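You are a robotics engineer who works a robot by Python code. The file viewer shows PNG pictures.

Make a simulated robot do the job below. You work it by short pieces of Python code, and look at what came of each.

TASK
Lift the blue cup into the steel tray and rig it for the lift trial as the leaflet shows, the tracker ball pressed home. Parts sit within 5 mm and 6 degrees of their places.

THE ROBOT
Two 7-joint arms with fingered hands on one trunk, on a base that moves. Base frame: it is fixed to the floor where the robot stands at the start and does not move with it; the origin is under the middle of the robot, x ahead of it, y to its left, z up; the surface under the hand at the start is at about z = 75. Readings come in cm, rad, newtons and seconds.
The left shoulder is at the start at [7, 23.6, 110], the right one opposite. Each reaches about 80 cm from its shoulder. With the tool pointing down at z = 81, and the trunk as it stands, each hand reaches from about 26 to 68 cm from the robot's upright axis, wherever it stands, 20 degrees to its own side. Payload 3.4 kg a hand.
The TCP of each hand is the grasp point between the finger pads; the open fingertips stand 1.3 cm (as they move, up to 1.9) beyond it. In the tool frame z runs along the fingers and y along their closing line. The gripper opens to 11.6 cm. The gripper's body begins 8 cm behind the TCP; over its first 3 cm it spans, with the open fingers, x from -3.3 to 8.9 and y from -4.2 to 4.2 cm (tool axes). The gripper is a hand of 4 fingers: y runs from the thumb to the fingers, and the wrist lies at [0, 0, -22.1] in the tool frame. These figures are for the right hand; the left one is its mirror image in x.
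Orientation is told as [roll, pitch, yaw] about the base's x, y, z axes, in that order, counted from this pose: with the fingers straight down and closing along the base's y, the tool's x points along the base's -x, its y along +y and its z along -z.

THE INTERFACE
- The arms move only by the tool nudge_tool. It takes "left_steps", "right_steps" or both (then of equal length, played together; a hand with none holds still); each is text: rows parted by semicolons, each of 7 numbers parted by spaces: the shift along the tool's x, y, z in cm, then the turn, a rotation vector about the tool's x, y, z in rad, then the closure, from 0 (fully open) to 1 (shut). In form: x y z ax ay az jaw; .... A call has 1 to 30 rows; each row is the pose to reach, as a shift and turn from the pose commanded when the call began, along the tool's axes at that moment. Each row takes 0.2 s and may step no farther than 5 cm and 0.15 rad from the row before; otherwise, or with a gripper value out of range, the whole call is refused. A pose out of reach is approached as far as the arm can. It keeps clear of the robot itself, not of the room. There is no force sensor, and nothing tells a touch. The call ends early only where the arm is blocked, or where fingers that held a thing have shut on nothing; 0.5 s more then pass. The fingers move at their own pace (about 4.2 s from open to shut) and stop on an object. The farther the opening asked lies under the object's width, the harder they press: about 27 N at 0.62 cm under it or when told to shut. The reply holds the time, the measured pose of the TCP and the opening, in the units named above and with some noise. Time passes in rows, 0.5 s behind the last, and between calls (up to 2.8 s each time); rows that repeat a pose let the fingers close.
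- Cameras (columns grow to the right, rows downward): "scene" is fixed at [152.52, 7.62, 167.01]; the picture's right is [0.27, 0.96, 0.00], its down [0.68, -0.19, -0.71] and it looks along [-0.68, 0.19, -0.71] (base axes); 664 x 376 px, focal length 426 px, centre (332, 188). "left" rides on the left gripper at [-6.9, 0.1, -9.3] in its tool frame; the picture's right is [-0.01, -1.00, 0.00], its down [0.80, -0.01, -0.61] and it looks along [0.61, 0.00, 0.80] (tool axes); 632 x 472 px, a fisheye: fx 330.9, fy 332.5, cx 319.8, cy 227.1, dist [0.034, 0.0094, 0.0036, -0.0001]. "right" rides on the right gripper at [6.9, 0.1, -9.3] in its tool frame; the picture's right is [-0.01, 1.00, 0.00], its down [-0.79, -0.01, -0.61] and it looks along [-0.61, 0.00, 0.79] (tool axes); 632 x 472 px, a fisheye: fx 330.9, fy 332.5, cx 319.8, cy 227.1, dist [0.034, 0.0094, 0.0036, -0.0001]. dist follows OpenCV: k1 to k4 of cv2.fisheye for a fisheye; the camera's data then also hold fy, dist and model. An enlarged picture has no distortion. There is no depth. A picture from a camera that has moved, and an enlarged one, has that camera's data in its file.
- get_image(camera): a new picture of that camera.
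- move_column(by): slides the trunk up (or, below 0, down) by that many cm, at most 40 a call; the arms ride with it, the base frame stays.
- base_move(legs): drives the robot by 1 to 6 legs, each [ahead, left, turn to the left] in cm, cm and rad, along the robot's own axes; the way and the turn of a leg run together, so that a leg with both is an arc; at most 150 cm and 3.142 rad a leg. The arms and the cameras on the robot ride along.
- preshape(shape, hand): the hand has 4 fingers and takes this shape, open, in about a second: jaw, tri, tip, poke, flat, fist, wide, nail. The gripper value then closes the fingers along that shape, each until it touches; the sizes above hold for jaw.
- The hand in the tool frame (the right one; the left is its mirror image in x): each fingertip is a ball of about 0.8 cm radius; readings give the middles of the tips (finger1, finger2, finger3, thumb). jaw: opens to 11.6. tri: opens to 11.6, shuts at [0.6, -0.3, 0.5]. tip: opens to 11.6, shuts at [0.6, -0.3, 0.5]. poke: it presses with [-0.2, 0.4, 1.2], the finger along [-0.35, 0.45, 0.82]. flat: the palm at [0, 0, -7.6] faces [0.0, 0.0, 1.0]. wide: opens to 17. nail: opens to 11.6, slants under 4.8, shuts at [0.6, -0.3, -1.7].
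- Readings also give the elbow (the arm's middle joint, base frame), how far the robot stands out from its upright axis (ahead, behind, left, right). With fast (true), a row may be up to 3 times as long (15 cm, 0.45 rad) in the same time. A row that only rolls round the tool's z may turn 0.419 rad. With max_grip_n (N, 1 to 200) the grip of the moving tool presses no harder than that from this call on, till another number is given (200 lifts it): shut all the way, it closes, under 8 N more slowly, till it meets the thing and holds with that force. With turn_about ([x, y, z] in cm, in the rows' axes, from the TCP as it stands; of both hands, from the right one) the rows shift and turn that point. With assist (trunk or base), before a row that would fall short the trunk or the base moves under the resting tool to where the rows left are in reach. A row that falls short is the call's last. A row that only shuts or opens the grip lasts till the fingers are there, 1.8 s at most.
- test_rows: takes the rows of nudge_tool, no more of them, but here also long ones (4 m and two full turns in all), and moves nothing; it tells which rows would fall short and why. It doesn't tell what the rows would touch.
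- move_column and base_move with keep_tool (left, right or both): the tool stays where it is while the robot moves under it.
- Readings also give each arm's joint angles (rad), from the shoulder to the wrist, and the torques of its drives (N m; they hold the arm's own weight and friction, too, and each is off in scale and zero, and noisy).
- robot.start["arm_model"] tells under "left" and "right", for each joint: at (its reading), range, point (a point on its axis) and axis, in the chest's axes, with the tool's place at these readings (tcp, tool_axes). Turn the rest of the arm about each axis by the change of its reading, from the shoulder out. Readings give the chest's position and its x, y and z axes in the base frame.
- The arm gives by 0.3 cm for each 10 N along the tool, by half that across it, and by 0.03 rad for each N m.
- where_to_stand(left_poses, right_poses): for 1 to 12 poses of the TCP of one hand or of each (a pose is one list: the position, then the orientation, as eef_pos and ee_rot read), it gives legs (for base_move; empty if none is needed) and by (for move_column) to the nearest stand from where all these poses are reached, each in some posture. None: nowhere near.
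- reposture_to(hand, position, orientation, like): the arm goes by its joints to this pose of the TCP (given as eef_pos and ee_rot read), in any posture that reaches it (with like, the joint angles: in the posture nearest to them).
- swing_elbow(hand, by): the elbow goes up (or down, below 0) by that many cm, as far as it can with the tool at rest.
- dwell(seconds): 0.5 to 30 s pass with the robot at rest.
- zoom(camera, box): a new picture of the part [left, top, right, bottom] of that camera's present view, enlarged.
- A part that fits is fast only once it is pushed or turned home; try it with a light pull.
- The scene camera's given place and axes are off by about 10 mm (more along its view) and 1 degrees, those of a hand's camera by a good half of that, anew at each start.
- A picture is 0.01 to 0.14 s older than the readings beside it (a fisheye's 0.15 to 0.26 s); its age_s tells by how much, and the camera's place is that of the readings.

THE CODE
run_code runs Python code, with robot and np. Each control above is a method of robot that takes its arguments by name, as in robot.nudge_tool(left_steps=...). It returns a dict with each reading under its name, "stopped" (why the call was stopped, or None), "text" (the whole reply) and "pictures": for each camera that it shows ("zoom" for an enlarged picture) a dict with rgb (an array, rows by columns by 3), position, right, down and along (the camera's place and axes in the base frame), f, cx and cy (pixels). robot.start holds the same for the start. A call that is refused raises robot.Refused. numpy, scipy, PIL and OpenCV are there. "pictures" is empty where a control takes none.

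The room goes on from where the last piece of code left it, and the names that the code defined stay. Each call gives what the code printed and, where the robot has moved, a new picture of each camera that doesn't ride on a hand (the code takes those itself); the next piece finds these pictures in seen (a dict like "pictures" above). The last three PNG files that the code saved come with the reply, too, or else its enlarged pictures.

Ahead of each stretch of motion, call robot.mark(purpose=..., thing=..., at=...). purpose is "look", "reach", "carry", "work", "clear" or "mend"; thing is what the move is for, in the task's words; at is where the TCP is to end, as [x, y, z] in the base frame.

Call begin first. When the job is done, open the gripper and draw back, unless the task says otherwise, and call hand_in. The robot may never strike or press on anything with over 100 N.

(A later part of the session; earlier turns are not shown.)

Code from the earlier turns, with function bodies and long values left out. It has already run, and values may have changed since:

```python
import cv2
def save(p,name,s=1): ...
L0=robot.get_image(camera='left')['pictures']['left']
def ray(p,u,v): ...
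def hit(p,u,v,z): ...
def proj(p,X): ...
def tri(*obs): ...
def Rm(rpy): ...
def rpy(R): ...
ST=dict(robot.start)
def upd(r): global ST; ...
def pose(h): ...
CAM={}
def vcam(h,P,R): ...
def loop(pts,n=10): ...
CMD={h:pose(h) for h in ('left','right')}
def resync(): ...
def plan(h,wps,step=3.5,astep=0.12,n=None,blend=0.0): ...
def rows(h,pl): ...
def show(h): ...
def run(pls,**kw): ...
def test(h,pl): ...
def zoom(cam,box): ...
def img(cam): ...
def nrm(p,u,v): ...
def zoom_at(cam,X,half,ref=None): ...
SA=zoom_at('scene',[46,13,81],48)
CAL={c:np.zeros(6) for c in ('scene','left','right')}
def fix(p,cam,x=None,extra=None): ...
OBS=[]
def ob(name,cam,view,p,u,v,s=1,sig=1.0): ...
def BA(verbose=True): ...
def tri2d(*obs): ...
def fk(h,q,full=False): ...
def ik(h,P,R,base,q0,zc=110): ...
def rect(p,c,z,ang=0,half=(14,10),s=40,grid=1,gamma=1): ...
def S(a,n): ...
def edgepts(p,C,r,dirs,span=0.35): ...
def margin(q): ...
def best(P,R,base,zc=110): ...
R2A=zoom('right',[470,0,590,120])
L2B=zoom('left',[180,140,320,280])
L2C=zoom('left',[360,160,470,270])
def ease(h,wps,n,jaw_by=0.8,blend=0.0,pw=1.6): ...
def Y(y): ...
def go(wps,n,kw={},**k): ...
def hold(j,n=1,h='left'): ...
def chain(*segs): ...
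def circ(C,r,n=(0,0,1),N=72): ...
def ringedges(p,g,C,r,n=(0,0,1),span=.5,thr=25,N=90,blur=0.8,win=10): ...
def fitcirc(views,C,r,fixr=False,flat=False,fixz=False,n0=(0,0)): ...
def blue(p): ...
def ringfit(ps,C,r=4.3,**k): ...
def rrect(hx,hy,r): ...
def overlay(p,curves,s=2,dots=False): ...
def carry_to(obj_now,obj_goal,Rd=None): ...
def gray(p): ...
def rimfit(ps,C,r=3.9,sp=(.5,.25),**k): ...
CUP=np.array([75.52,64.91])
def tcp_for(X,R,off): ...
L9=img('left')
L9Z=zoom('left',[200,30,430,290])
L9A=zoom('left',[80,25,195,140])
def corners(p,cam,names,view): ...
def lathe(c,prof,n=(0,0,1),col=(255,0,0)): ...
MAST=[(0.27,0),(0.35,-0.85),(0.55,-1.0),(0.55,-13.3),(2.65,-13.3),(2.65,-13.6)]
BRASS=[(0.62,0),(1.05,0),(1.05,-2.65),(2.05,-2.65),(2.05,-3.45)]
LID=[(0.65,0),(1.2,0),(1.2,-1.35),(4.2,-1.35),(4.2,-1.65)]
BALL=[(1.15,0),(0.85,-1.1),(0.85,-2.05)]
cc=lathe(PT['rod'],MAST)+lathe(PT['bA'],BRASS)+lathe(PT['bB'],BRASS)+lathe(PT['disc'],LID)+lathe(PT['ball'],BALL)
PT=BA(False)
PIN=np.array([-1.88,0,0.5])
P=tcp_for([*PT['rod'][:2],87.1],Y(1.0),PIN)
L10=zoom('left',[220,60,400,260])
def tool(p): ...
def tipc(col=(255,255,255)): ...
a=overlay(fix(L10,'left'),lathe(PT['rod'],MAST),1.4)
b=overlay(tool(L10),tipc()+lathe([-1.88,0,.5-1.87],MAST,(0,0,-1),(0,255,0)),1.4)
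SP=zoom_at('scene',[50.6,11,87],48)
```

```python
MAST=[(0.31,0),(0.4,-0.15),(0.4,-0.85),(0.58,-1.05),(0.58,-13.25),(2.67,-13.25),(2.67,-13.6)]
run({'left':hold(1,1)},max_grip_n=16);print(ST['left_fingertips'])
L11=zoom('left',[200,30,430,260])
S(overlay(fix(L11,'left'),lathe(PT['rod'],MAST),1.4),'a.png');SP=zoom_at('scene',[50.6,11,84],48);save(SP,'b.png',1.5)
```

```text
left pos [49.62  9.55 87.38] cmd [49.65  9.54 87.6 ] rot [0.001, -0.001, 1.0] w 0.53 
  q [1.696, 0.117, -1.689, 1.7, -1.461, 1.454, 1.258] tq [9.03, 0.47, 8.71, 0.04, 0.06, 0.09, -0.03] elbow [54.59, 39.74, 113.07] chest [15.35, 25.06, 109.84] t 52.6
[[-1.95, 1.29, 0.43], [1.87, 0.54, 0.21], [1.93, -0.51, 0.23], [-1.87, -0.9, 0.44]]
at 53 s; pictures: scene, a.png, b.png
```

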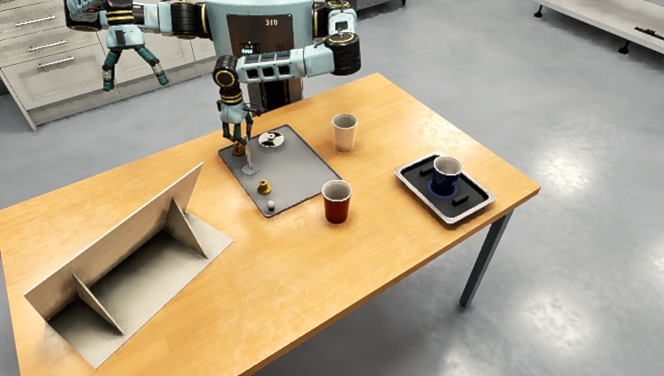

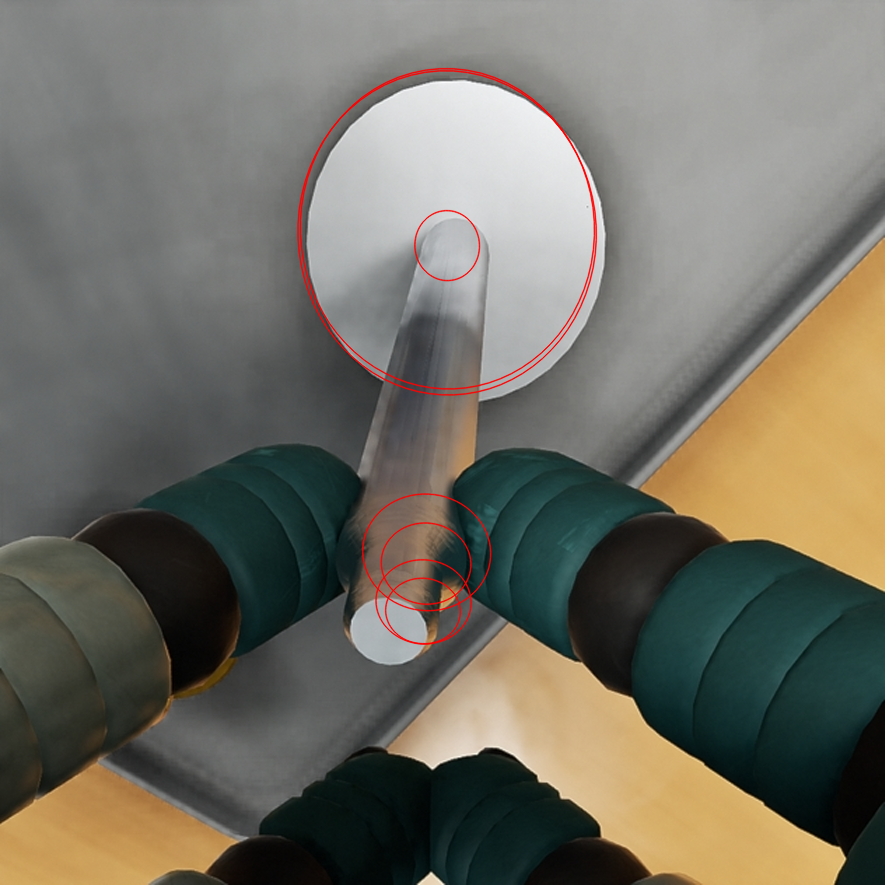

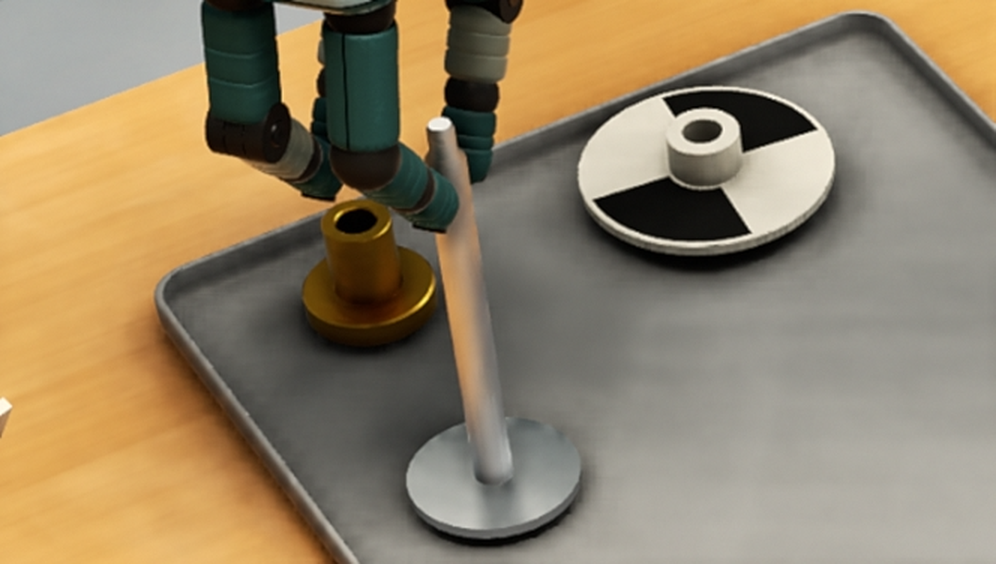

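```python
P0=CMD['left'][0];P=tcp_for([*CUP,99.8],Y(1.0),[-1.88,0.2,.5])
robot.mark(purpose='carry',thing='mast',at=list(P))
run({'left':chain(lambda:plan('left',[(P0+[0,0,1.6],None,1)],n=2),lambda:ease('left',[(P0+[0.5,1.2,9],None,1),(P+[-12,-26,1.2],None,1),(P+[-1,-2,1],None,1),(P,None,1)],22,blend=1.2))});print(ST['left_fingertips'])
L12=zoom('left',[200,10,430,240]);SP=zoom_at('scene',[75.5,64.9,92],60)
S(overlay(fix(L12,'left'),[(circ([*CUP,85.95],3.985),(0,255,0))],1.4),'a.png');save(SP,'b.png',2)
```

```text
left pos [ 74.72  63.33 100.36] cmd [ 74.67  63.22 100.3 ] rot [0.001, -0.001, 1.0] w 0.45 
  q [1.833, 1.211, -1.51, 1.182, -1.604, 1.887, -0.344] tq [7.53, -2.26, 7.82, 1.06, 0.05, 0.01, -0.01] elbow [45.7, 67.23, 113.2] chest [15.27, 25.25, 109.85] t 58.6
[[-1.92, 1.17, 0.41], [1.87, 0.54, 0.21], [1.93, -0.51, 0.23], [-1.85, -0.97, 0.43]]
at 59 s; pictures: scene, a.png, b.png
```

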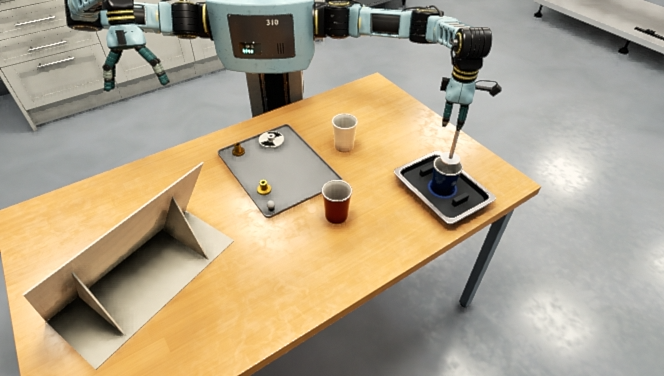

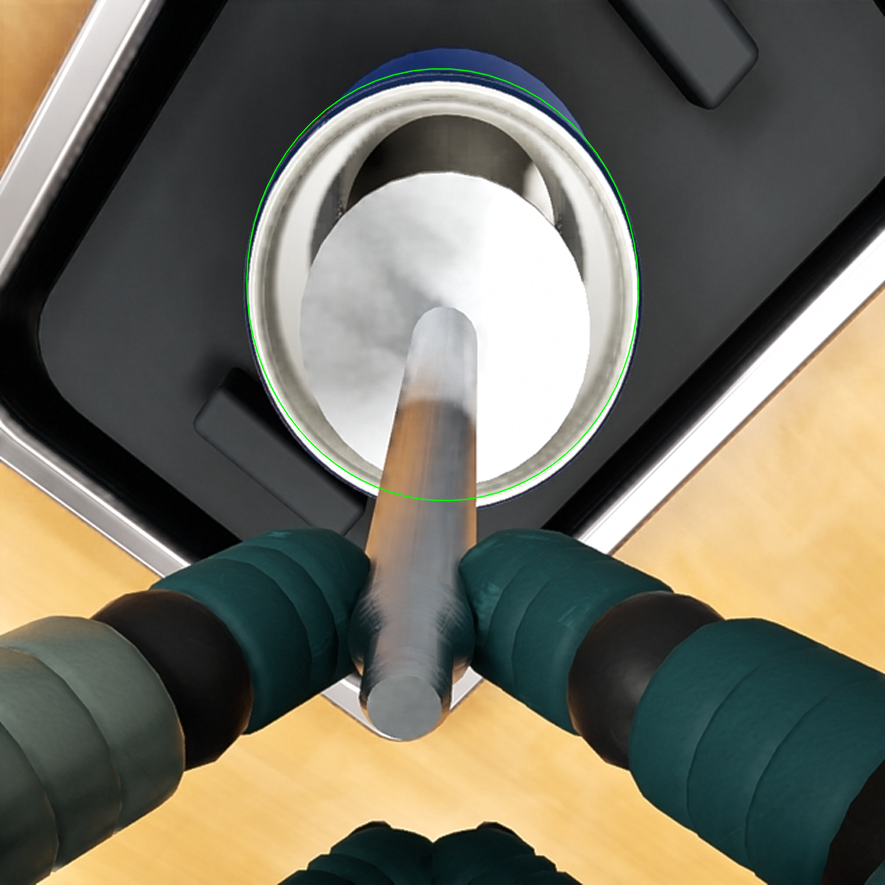

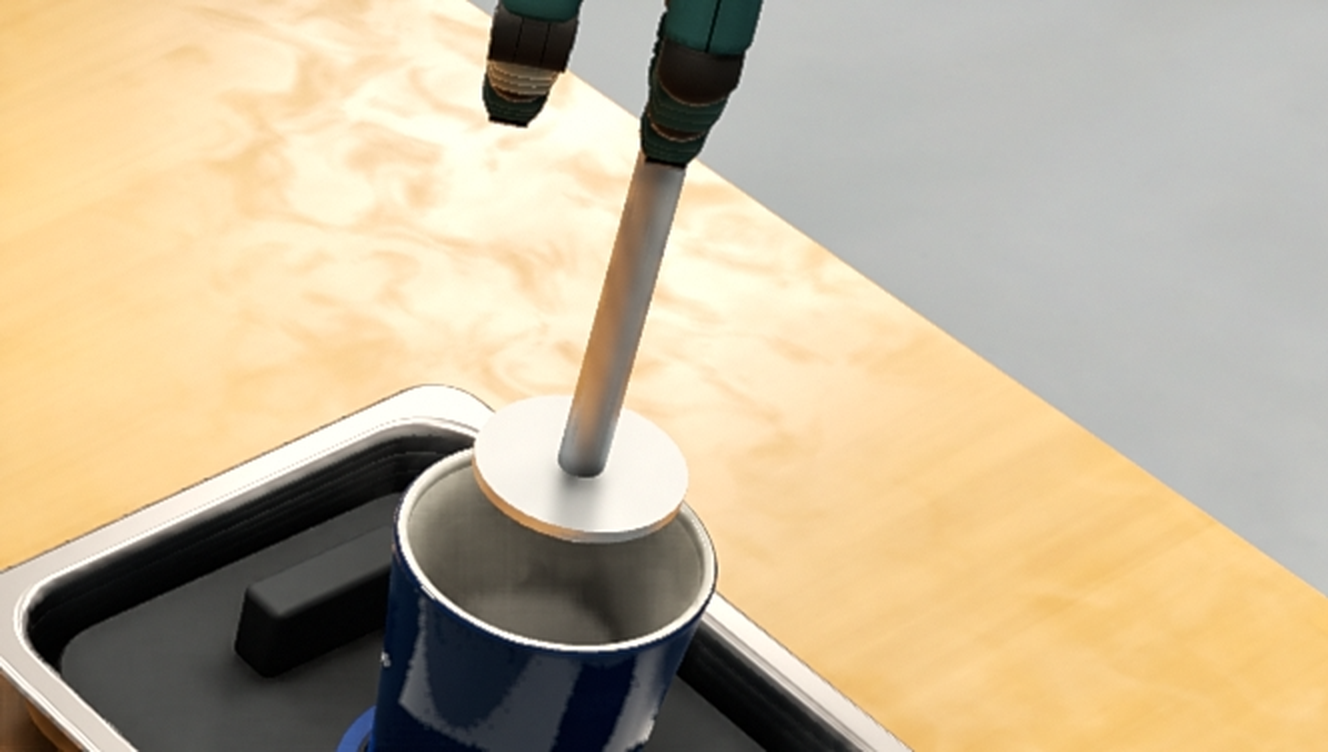

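```python
pl_=fix(L12,'left');ps_=fix(SP,'scene')
rl=rimfit([pl_],[*CUP,85.95],3.985,flat=True,fixz=True);rs=rimfit([ps_],[*CUP,85.95],3.985,flat=True,fixz=True);print(rl,rs)
print('foot tri',tri((pl_,445/1.4,329/1.4),(ps_,581/2,463/2)))
for z in (88.7,88.8,88.9): print(hit(pl_,445/1.4,329/1.4,z),hit(ps_,581/2,463/2,z),'top',hit(pl_,404/1.4,708/1.4,z+13.25),'r',np.linalg.norm(hit(pl_,300/1.4,329/1.4,z)-hit(pl_,590/1.4,329/1.4,z))/2)
P,R=pose('left');print(L12['position']-(P+R@CAM['left']['position']),(L12['along']-R@CAM['left']['along'])*1000)
```

```text
(array([75.42, 64.74, 85.95]), array([0., 0., 1.]), np.float64(3.994902779854085), 0.0041974252232976905, [82]) (array([75.48, 64.99, 85.95]), array([0., 0., 1.]), np.float64(4.008714509039292), 0.014058734702190101, [67])
foot tri (array([75.68, 65.02, 88.86]), [0.05, 0.05])
[75.7  65.03 88.7 ] [75.48 65.11 88.7 ] top [ 75.45  64.93 101.95] r 2.656767968326058
[75.71 65.04 88.8 ] [75.58 65.03 88.8 ] top [ 75.48  64.98 102.05] r 2.6442023422969125
[75.72 65.06 88.9 ] [75.68 64.96 88.9 ] top [ 75.52  65.02 102.15] r 2.631636716267761
[-0.14  0.05  0.11] [ 1.15 -1.72  0.63]
at 59 s; pictures: none, as the robot has not moved
```

```python
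r=robot.zoom(camera='left',box=[200,10,430,240]);print(r['text'][:300]);L13=r['pictures']['zoom'];SP2=zoom_at('scene',[75.5,64.9,92],60)
print(L13['position'],L12['position'],np.abs(L13['rgb'].astype(float)-L12['rgb']).mean())
pl_=fix(L13,'left');ps_=fix(SP2,'scene')
rl=rimfit([pl_],[*CUP,85.95],3.985,flat=True,fixz=True);print(rl)
cc=lathe([75.7,65.04,88.85],[(2.65,0),(2.65,-.35)])+lathe([75.5,65,102.1],[(.31,0)])+[(circ(rl[0],3.985),(0,255,0))]
S(overlay(pl_,cc,1.4),'a.png');S(overlay(ps_,cc),'b.png')
```

```text
2.30 times; it has an f, cx and cy of its own
[ 78.22  69.11 109.64] [ 78.22  69.11 109.64] 6.747967907119586
(array([75.42, 64.74, 85.95]), array([0., 0., 1.]), np.float64(3.9939403082631366), 0.003624896154865276, [82])
at 59 s; pictures: a.png, b.png
```

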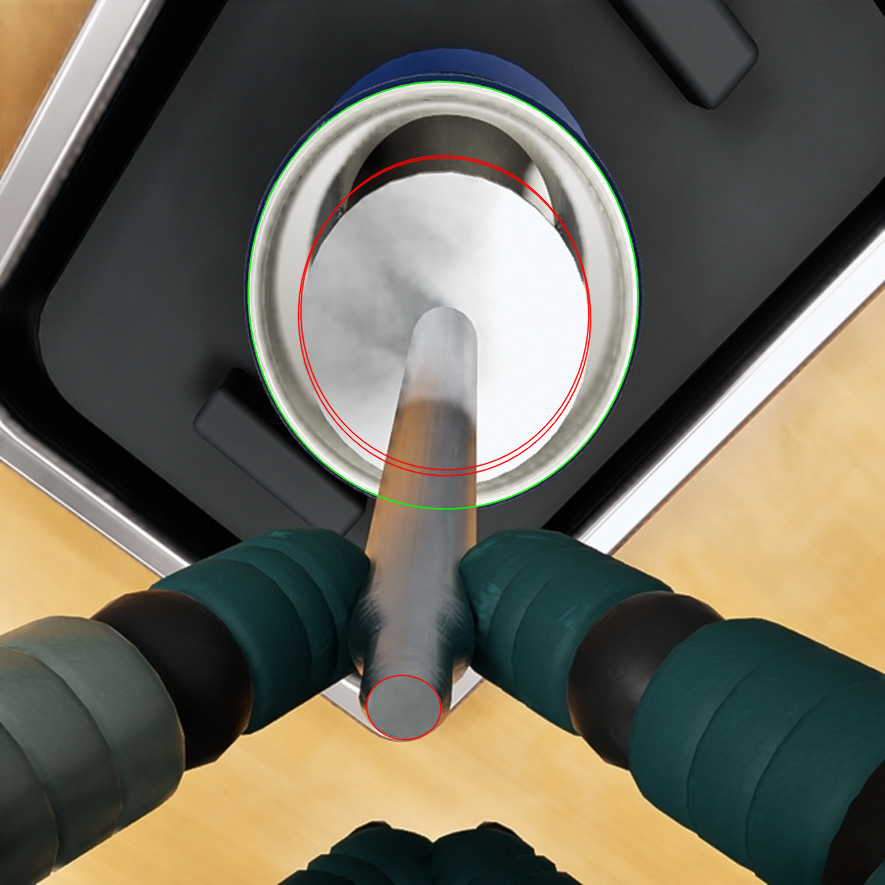

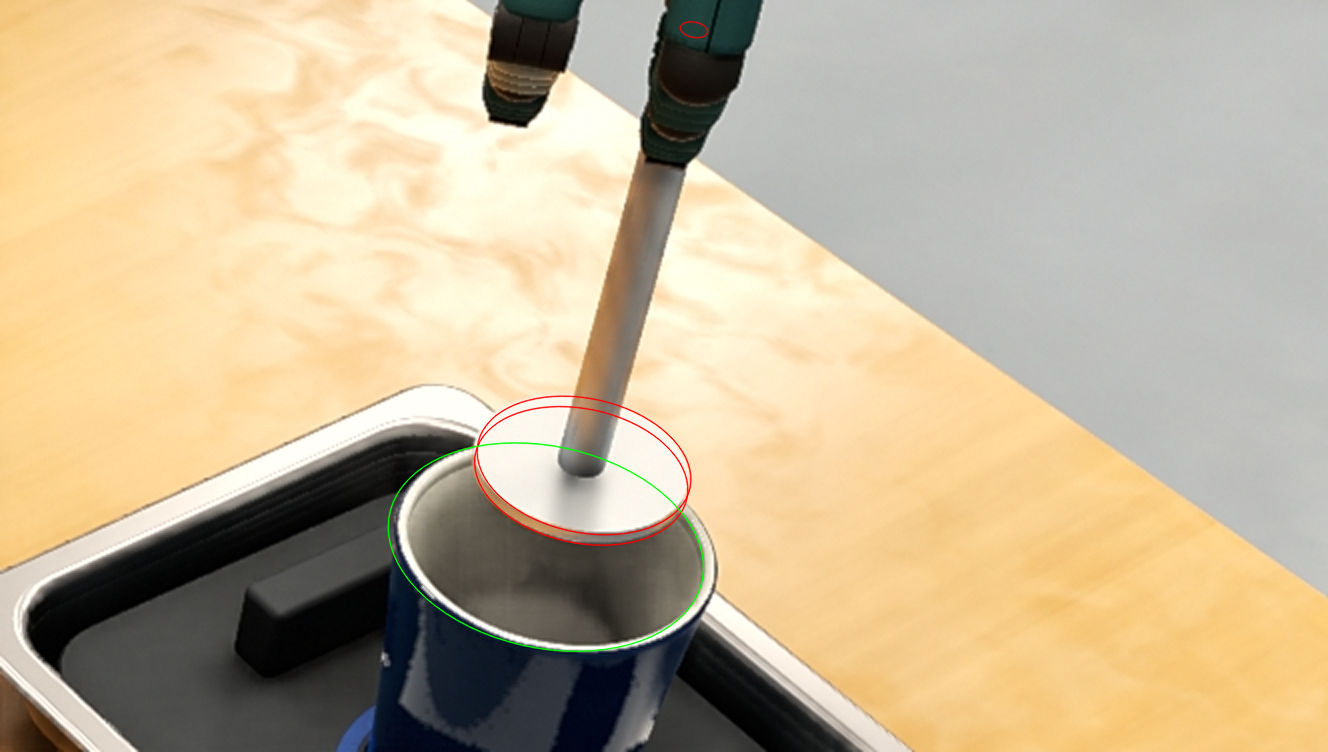

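```python
P=CMD['left'][0]+[-0.13,-0.08,0];P[2]=87.8
robot.mark(purpose='carry',thing='mast',at=list(P))
go([(P+[0,0,10],None,1),(P,None,1)],12);print(ST['left_fingertips'])
L14=zoom('left',[170,10,460,320]);SP=zoom_at('scene',[75.5,64.9,85],48)
pl_=fix(L14,'left');rl=rimfit([pl_],[*CUP,85.95],3.99,flat=True,fixr=True);print(rl)
cc=lathe([*rl[0][:2],89.6],MAST)+[(circ(rl[0],3.985),(0,255,0)),(circ(rl[0]-[0,0,10.1],2.94),(0,255,0))]
S(np.hstack([overlay(pl_,[],1.4),overlay(pl_,cc,1.4)]),'a.png');save(SP,'b.png',1.5)
```

```text
left pos [74.48 63.1  88.03] cmd [74.54 63.14 87.8 ] rot [-0.001, -0.001, 1.0] w 0.45 
  q [1.593, 1.299, -1.599, 1.306, -1.566, 1.564, -0.304] tq [6.45, -0.58, 7.28, 0.31, -0.02, -0.03, -0.08] elbow [44.4, 68.51, 110.02] chest [15.26, 25.15, 110.08] t 61.5
[[-1.92, 1.17, 0.41], [1.87, 0.54, 0.21], [1.93, -0.51, 0.23], [-1.85, -0.97, 0.43]]
(array([75.58, 64.81, 85.97]), array([0., 0., 1.]), 3.99, 0.001703044497623818, [71])
at 61 s; pictures: scene, a.png, b.png
```

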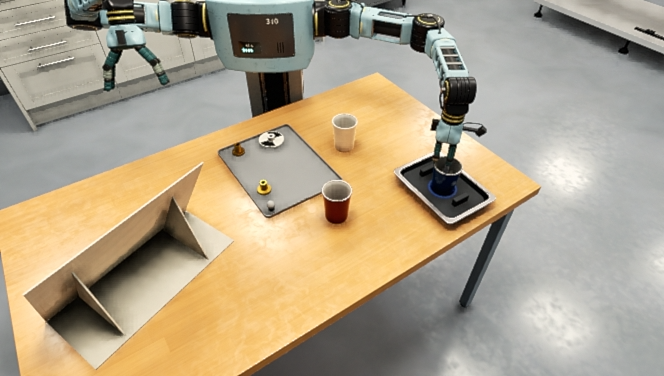

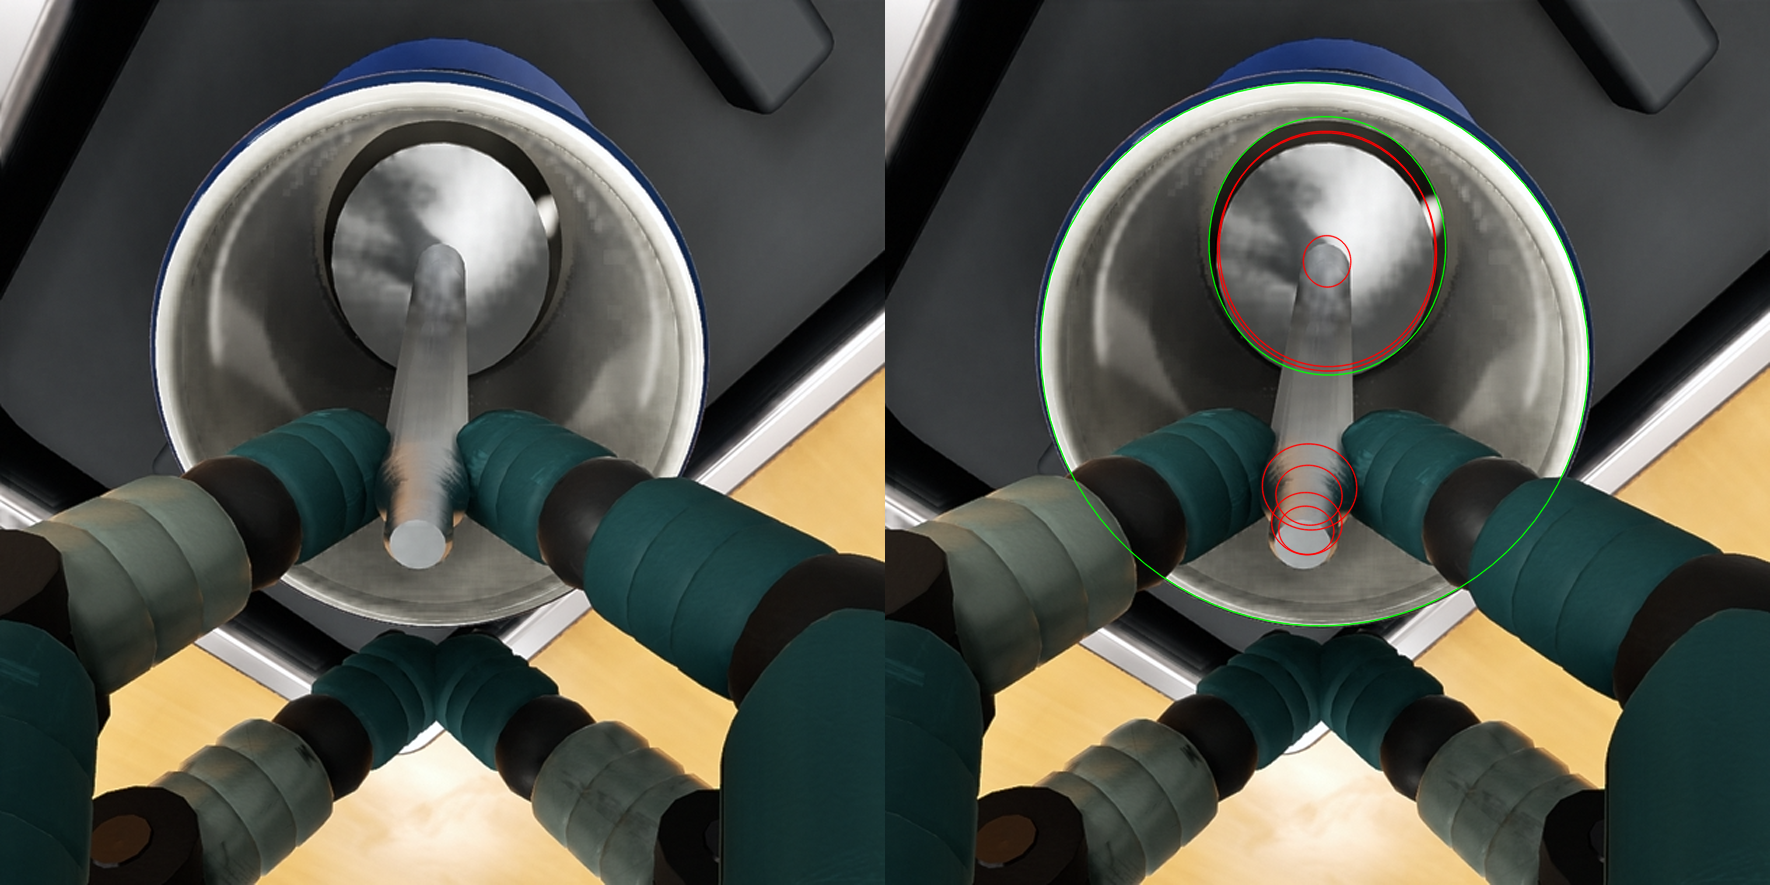

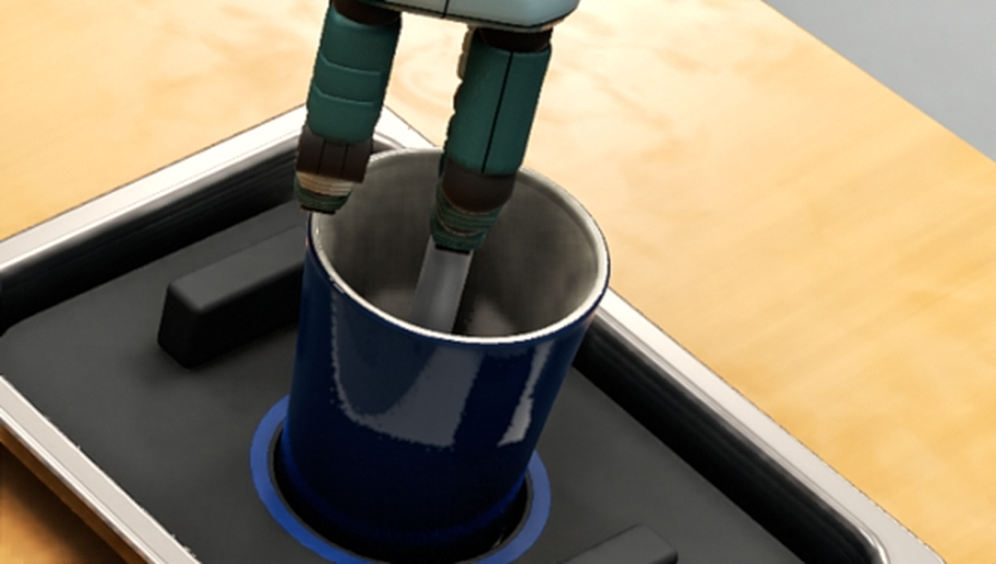

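```python
for p,uv in ((L11,(389,631)),(L13,(404,708)),(L14,(418,544))):
    t=tool(p);print('top',hit(t,uv[0]/1.4,uv[1]/1.4,-1.7))
    C=np.array([-1.8,0,11.5])
    for sp in (.4,.2):
        res=fitcirc([(t,ringedges(t,gray(t),C,2.65,span=sp,thr=25))],C,2.65,flat=True,fixz=True);C=res[0]
    print('  foot',res)
print(rimfit([tool(L14)],[-1.9,0,2.05],3.99,flat=True,fixr=True))
```

```text
top [-1.92  0.22 -1.7 ]
  foot (array([-1.84, -0.23, 11.5 ]), array([0., 0., 1.]), np.float64(2.6341444127927143), 0.007016986144164683, [80])
top [-1.92  0.11 -1.7 ]
  foot (array([-1.84, -0.03, 11.5 ]), array([0., 0., 1.]), np.float64(2.6350163393492805), 0.004366211088715488, [69])
top [-1.93  0.08 -1.7 ]
  foot (array([-1.83,  0.08, 11.5 ]), array([0., 0., 1.]), np.float64(2.638349566041411), 0.0067059474517967566, [77])
(array([-1.97,  0.05,  2.13]), array([0., 0., 1.]), 3.99, 0.0021494831347264043, [70])
at 61 s; pictures: none, as the robot has not moved
```

```python
P=CMD['left'][0]+CMD['left'][1]@np.array([-0.13,-0.02,0.36])
run({'left':plan('left',[(P,None,1)],n=3)})
a=zoom('left',[170,10,460,320]);t=tool(a);print(rimfit([t],[-1.9,0,1.8],3.99,flat=True,fixr=True))
robot.mark(purpose='clear',thing='mast',at=list(P+[0,0,7]))
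run({'left':chain(lambda:hold(0.72,1),lambda:ease('left',[(P+[0,0,7],None,0.68)],6))})
L15=zoom('left',[190,10,440,260]);SP=zoom_at('scene',[75.5,64.9,86],48)
S(np.hstack([overlay(t,[],1.4),overlay(tool(L15),[],1.4)]),'a.png');save(SP,'b.png',2)
```

```text
left pos [74.53 63.21 88.  ] cmd [74.63 63.24 87.44] rot [-0.001, -0.005, 1.0] w 0.46 
  q [1.59, 1.293, -1.599, 1.299, -1.567, 1.56, -0.307] tq [5.27, -0.77, 5.36, -0.05, -0.15, -0.27, -0.11] elbow [44.2, 68.51, 110.5] chest [15.14, 25.08, 110.13] t 62.3
(array([-1.96,  0.03,  2.08]), array([0., 0., 1.]), 3.99, 0.004041670272850295, [70])
left pos [74.43 63.26 94.52] cmd [74.63 63.24 94.44] rot [0.001, -0.001, 1.0] w 3.77 
  q [1.696, 1.278, -1.525, 1.274, -1.587, 1.738, -0.318] tq [7.6, -1.59, 7.96, 0.54, -0.01, 0.14, -0.09] elbow [44.67, 68.09, 111.48] chest [15.34, 25.13, 110.13] t 65.0
at 65 s; pictures: scene, a.png, b.png
```

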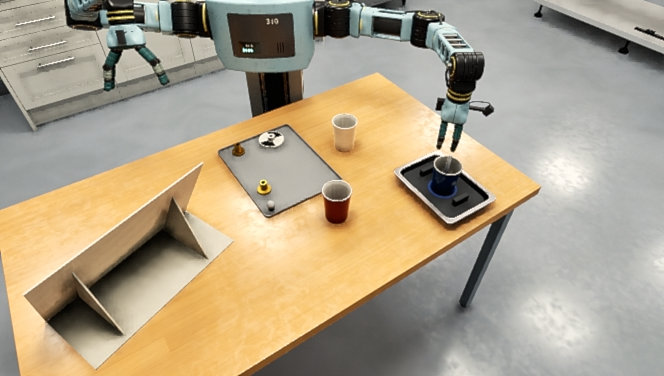

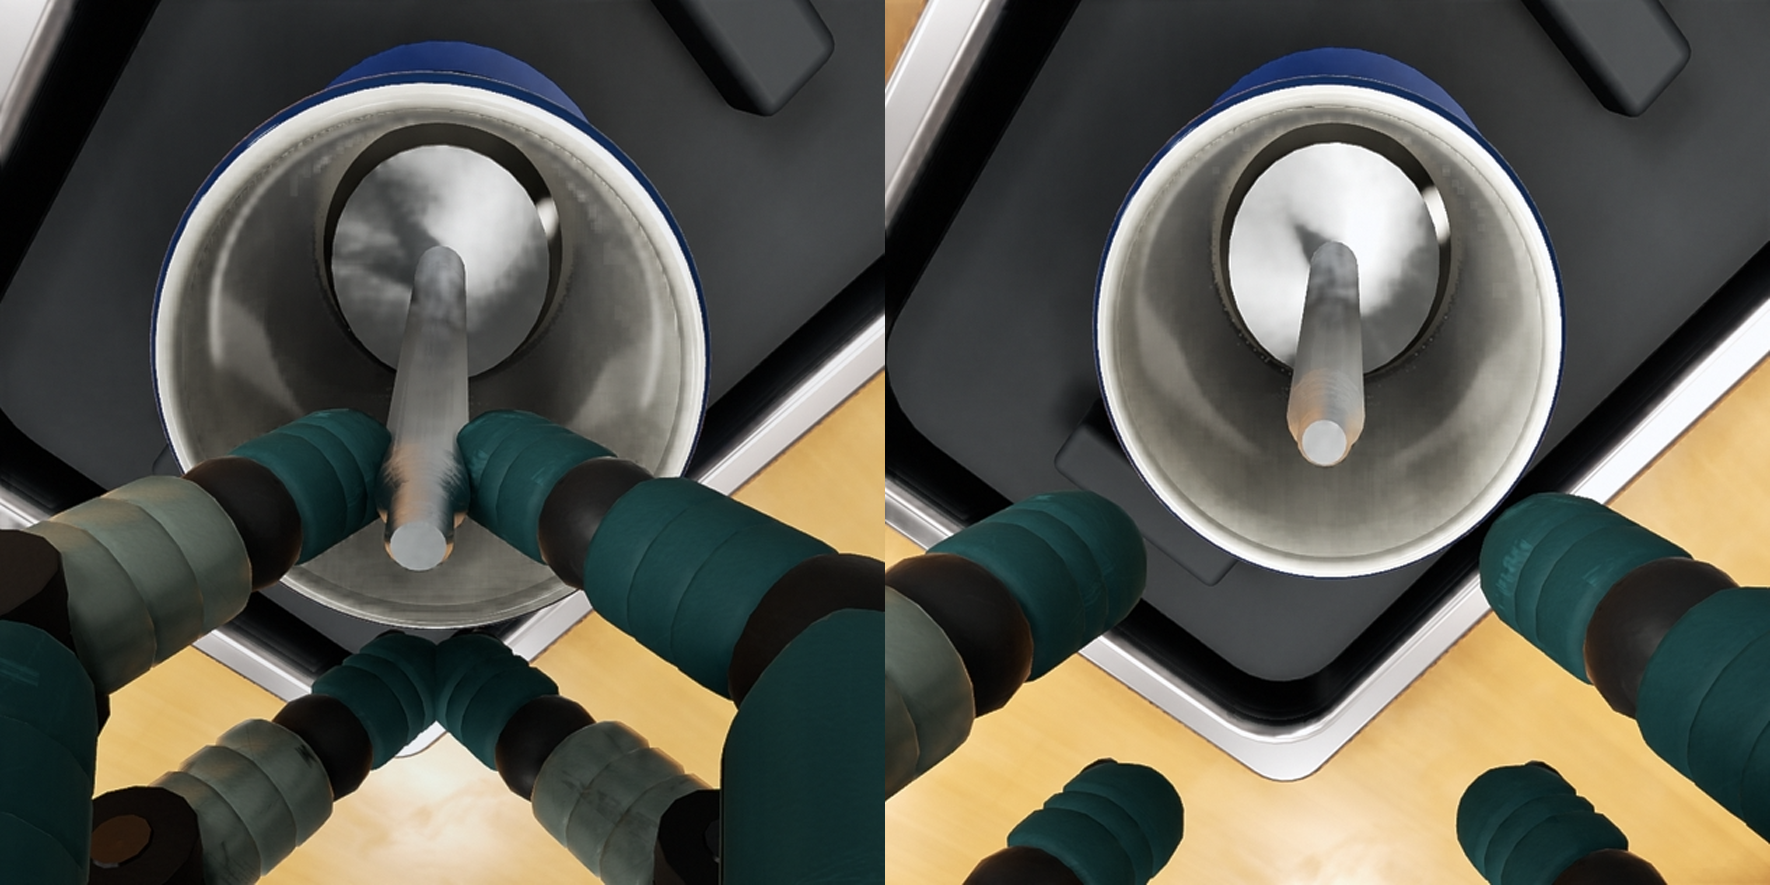

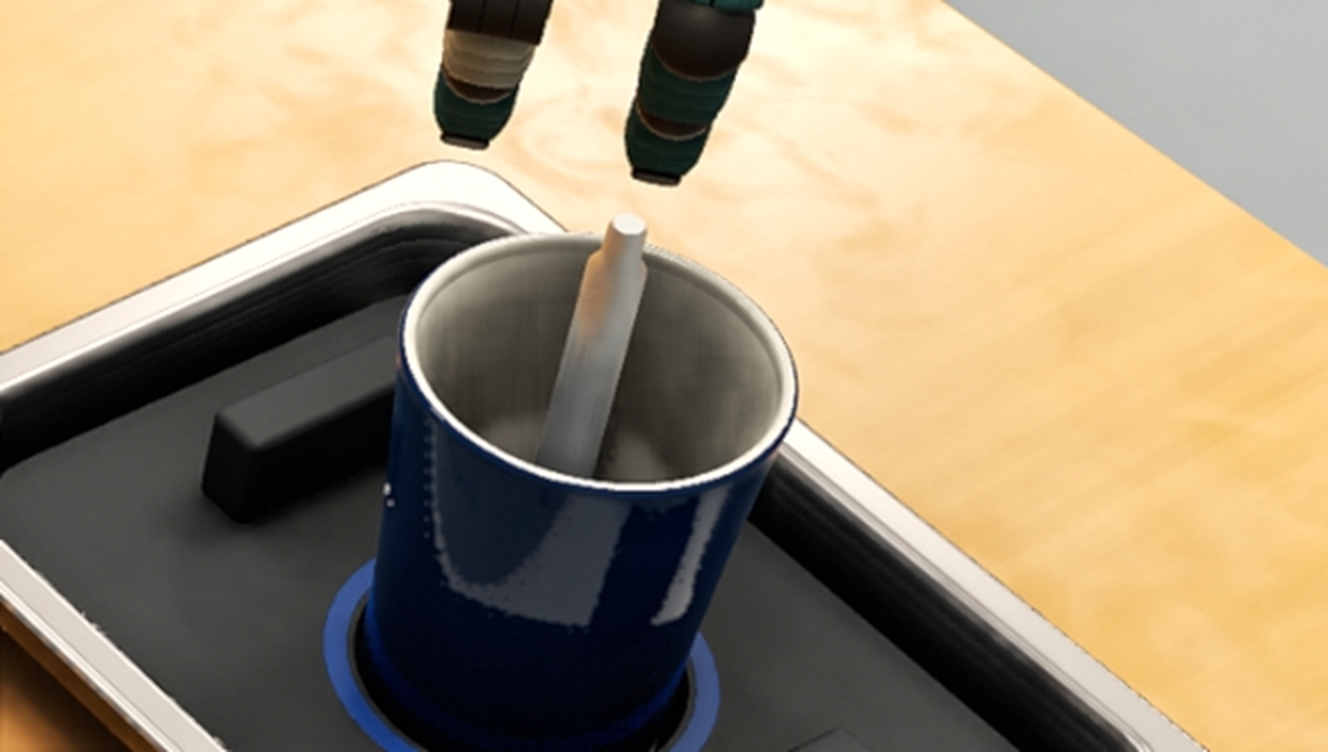

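```python
pl_=fix(L15,'left');ps_=fix(SP,'scene');SM=SP
rl=rimfit([pl_],[*CUP,85.95],3.99,flat=True,fixr=True);rs=rimfit([ps_],[*CUP,85.95],3.99,flat=True,fixz=True);print(rl,rs)
for dz in (3.7,3.8,3.9,4.0):
    print(dz,hit(pl_,(1325-885)/1.4,442/1.4,rl[0][2]+dz)-rl[0],hit(ps_,628/2,224/2,85.95+dz)-rs[0])
C=rl[0]+[0,0,-9.4]
for sp in (.4,.2):
    res=fitcirc([(pl_,ringedges(pl_,gray(pl_),C,2.64,span=sp,thr=25))],C,2.64,flat=True,fixz=True);C=res[0]
print('foot',res,C-rl[0])
t=tool(a);r0=rimfit([t],[-1.9,0,2],3.99,flat=True,fixr=True)[0];t2=tool(L15);r2=rimfit([t2],[-1.9,0,8.5],3.99,flat=True,fixr=True)[0]
t['position']=t['position']-r0;t2['position']=t2['position']-r2;print(r0,r2,tri((t,418/1.4,545/1.4),(t2,440/1.4,442/1.4)))
```

```text
(array([75.62, 64.85, 86.12]), array([0., 0., 1.]), 3.99, 0.00045278272457305313, [90]) (array([75.48, 65.  , 85.95]), array([0., 0., 1.]), np.float64(4.002561983972646), 0.012309609902531271, [69])
3.7 [-0.05 -0.06  3.7 ] [-0.02 -0.13  3.7 ]
3.8 [-0.03 -0.03  3.8 ] [ 0.08 -0.21  3.8 ]
3.9 [-0.01 -0.    3.9 ] [ 0.18 -0.28  3.9 ]
4.0 [0.01 0.02 4.  ] [ 0.28 -0.35  4.  ]
foot (array([75.53, 64.79, 76.72]), array([0., 0., 1.]), np.float64(2.646198363565607), 0.007421171269787807, [74]) [-0.09 -0.07 -9.4 ]
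[-1.96  0.03  2.08] [-1.83 -0.07  8.35] (array([ 0.05,  0.03, -3.78]), [0.02, 0.02])
at 65 s; pictures: none, as the robot has not moved
```

```python
MOFF=np.array([-0.05,-0.06,3.73]);PIN=np.array([-1.88,0.05,0.5])
BRASS=[(0.66,0),(1.08,0),(1.08,-2.65),(2.07,-2.65),(2.07,-3.45)]
P=tcp_for([*PT['bB'][:2],78.0],Y(1.0),PIN)
robot.mark(purpose='reach',thing='first brass weight',at=list(P))
go([([63.5,30,93],None,.66),(P+[0,0,7],None,.66),(P,None,.66)],19,blend=1.0)
L16=zoom('left',[220,70,400,250]);t=tool(L16)
S(np.hstack([overlay(fix(L16,'left'),lathe(PT['bB'],BRASS),1.4),overlay(t,lathe([-1.88,.05,-.35],BRASS,(0,0,-1),(0,255,0)),1.4)]),'a.png')
```

```text
left pos [59.97 12.23 78.39] cmd [59.92 12.09 78.5 ] rot [0.001, -0.001, 1.0] w 3.96 
  q [1.47, 0.195, -1.735, 1.424, -1.646, 1.377, 0.932] tq [10.68, -0.33, 8.33, 0.67, 0.06, 0.09, -0.1] elbow [54.64, 41.77, 106.92] chest [15.36, 25.02, 110.05] t 69.9
at 70 s; pictures: scene, a.png
```

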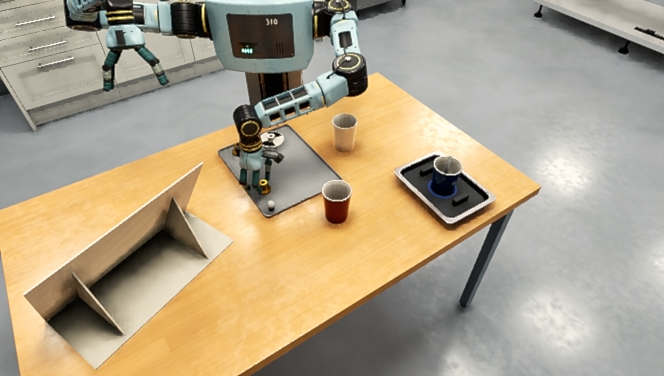

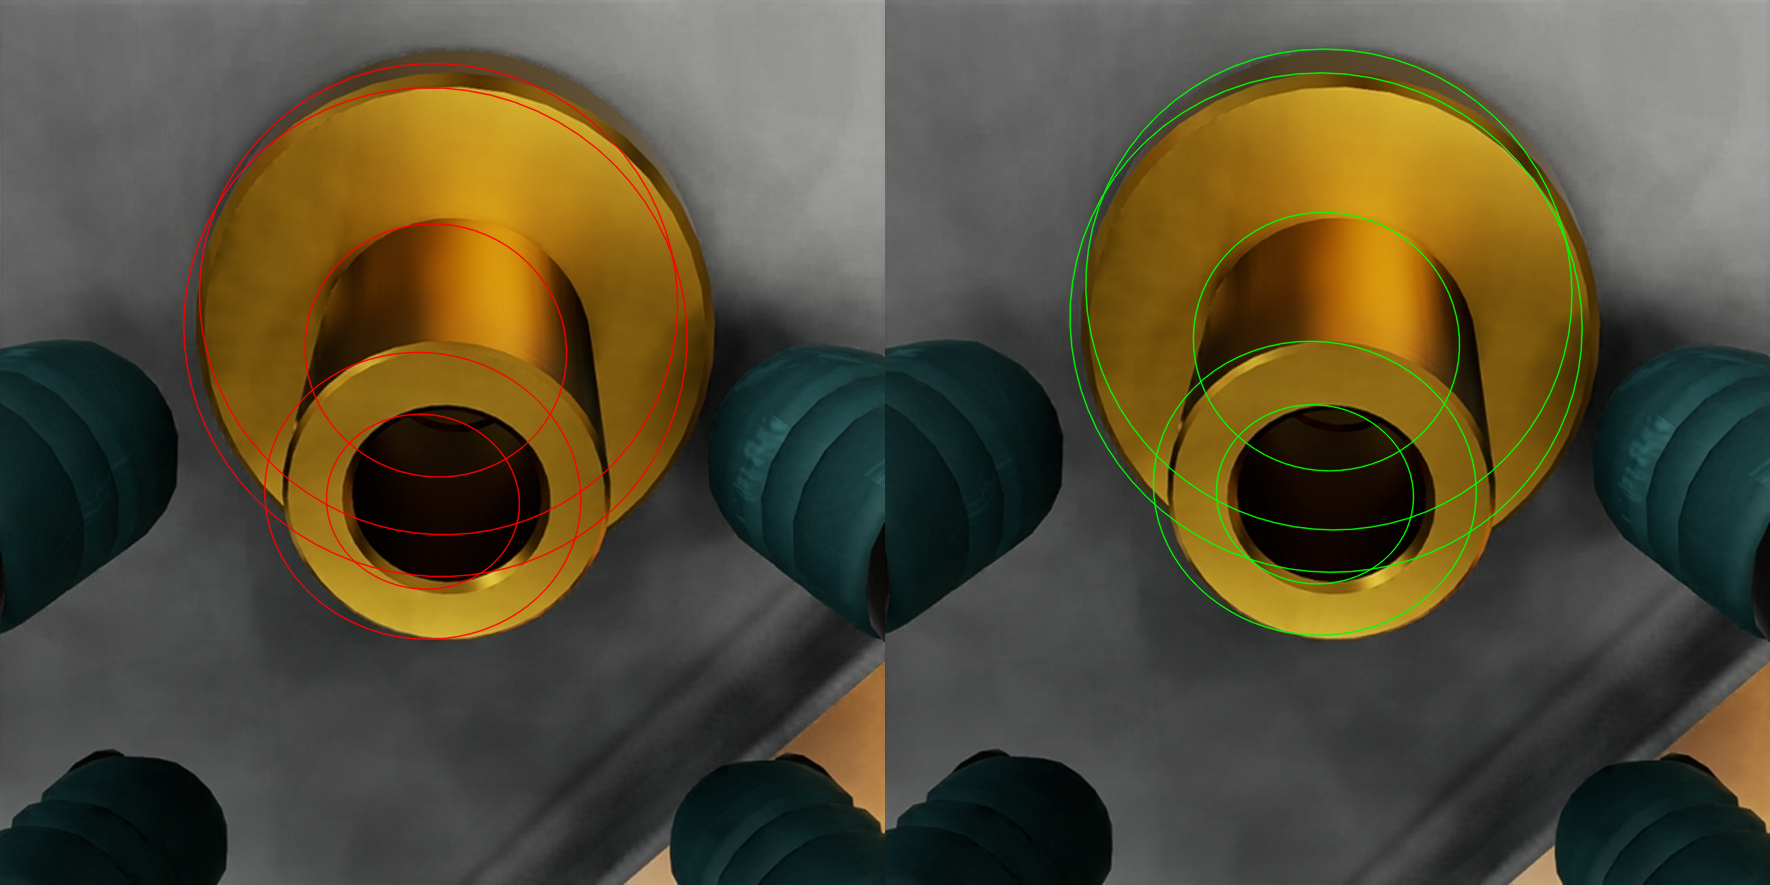

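```python
P=CMD['left'][0]+CMD['left'][1]@np.array([0,-0.13,0])
run({'left':chain(lambda:plan('left',[(P,None,0.75)],n=2),lambda:hold(1,1))},max_grip_n=16);print(ST['left_fingertips'])
L17=zoom('left',[220,70,400,250]);t=tool(L17)
S(np.hstack([overlay(t,[],1.4),overlay(t,lathe([-1.88,.05,-.35],BRASS,(0,0,-1),(0,255,0)),1.4)]),'a.png');SP=zoom_at('scene',[60.9,13.7,78],48);save(SP,'b.png',1.5)
```

```text
left pos [60.01 12.1  78.4 ] cmd [60.03 12.02 78.5 ] rot [0.001, -0.001, 1.0] w 1.25 
  q [1.47, 0.195, -1.735, 1.419, -1.646, 1.375, 0.929] tq [10.48, -0.55, 8.72, 0.69, 0.01, 0.05, -0.06] elbow [54.64, 41.77, 106.92] chest [15.37, 25.02, 110.05] t 72.8
[[-1.87, 1.57, 0.38], [1.82, 0.55, 0.42], [1.93, -0.51, 0.45], [-1.79, -1.5, 0.36]]
at 73 s; pictures: scene, a.png, b.png
```

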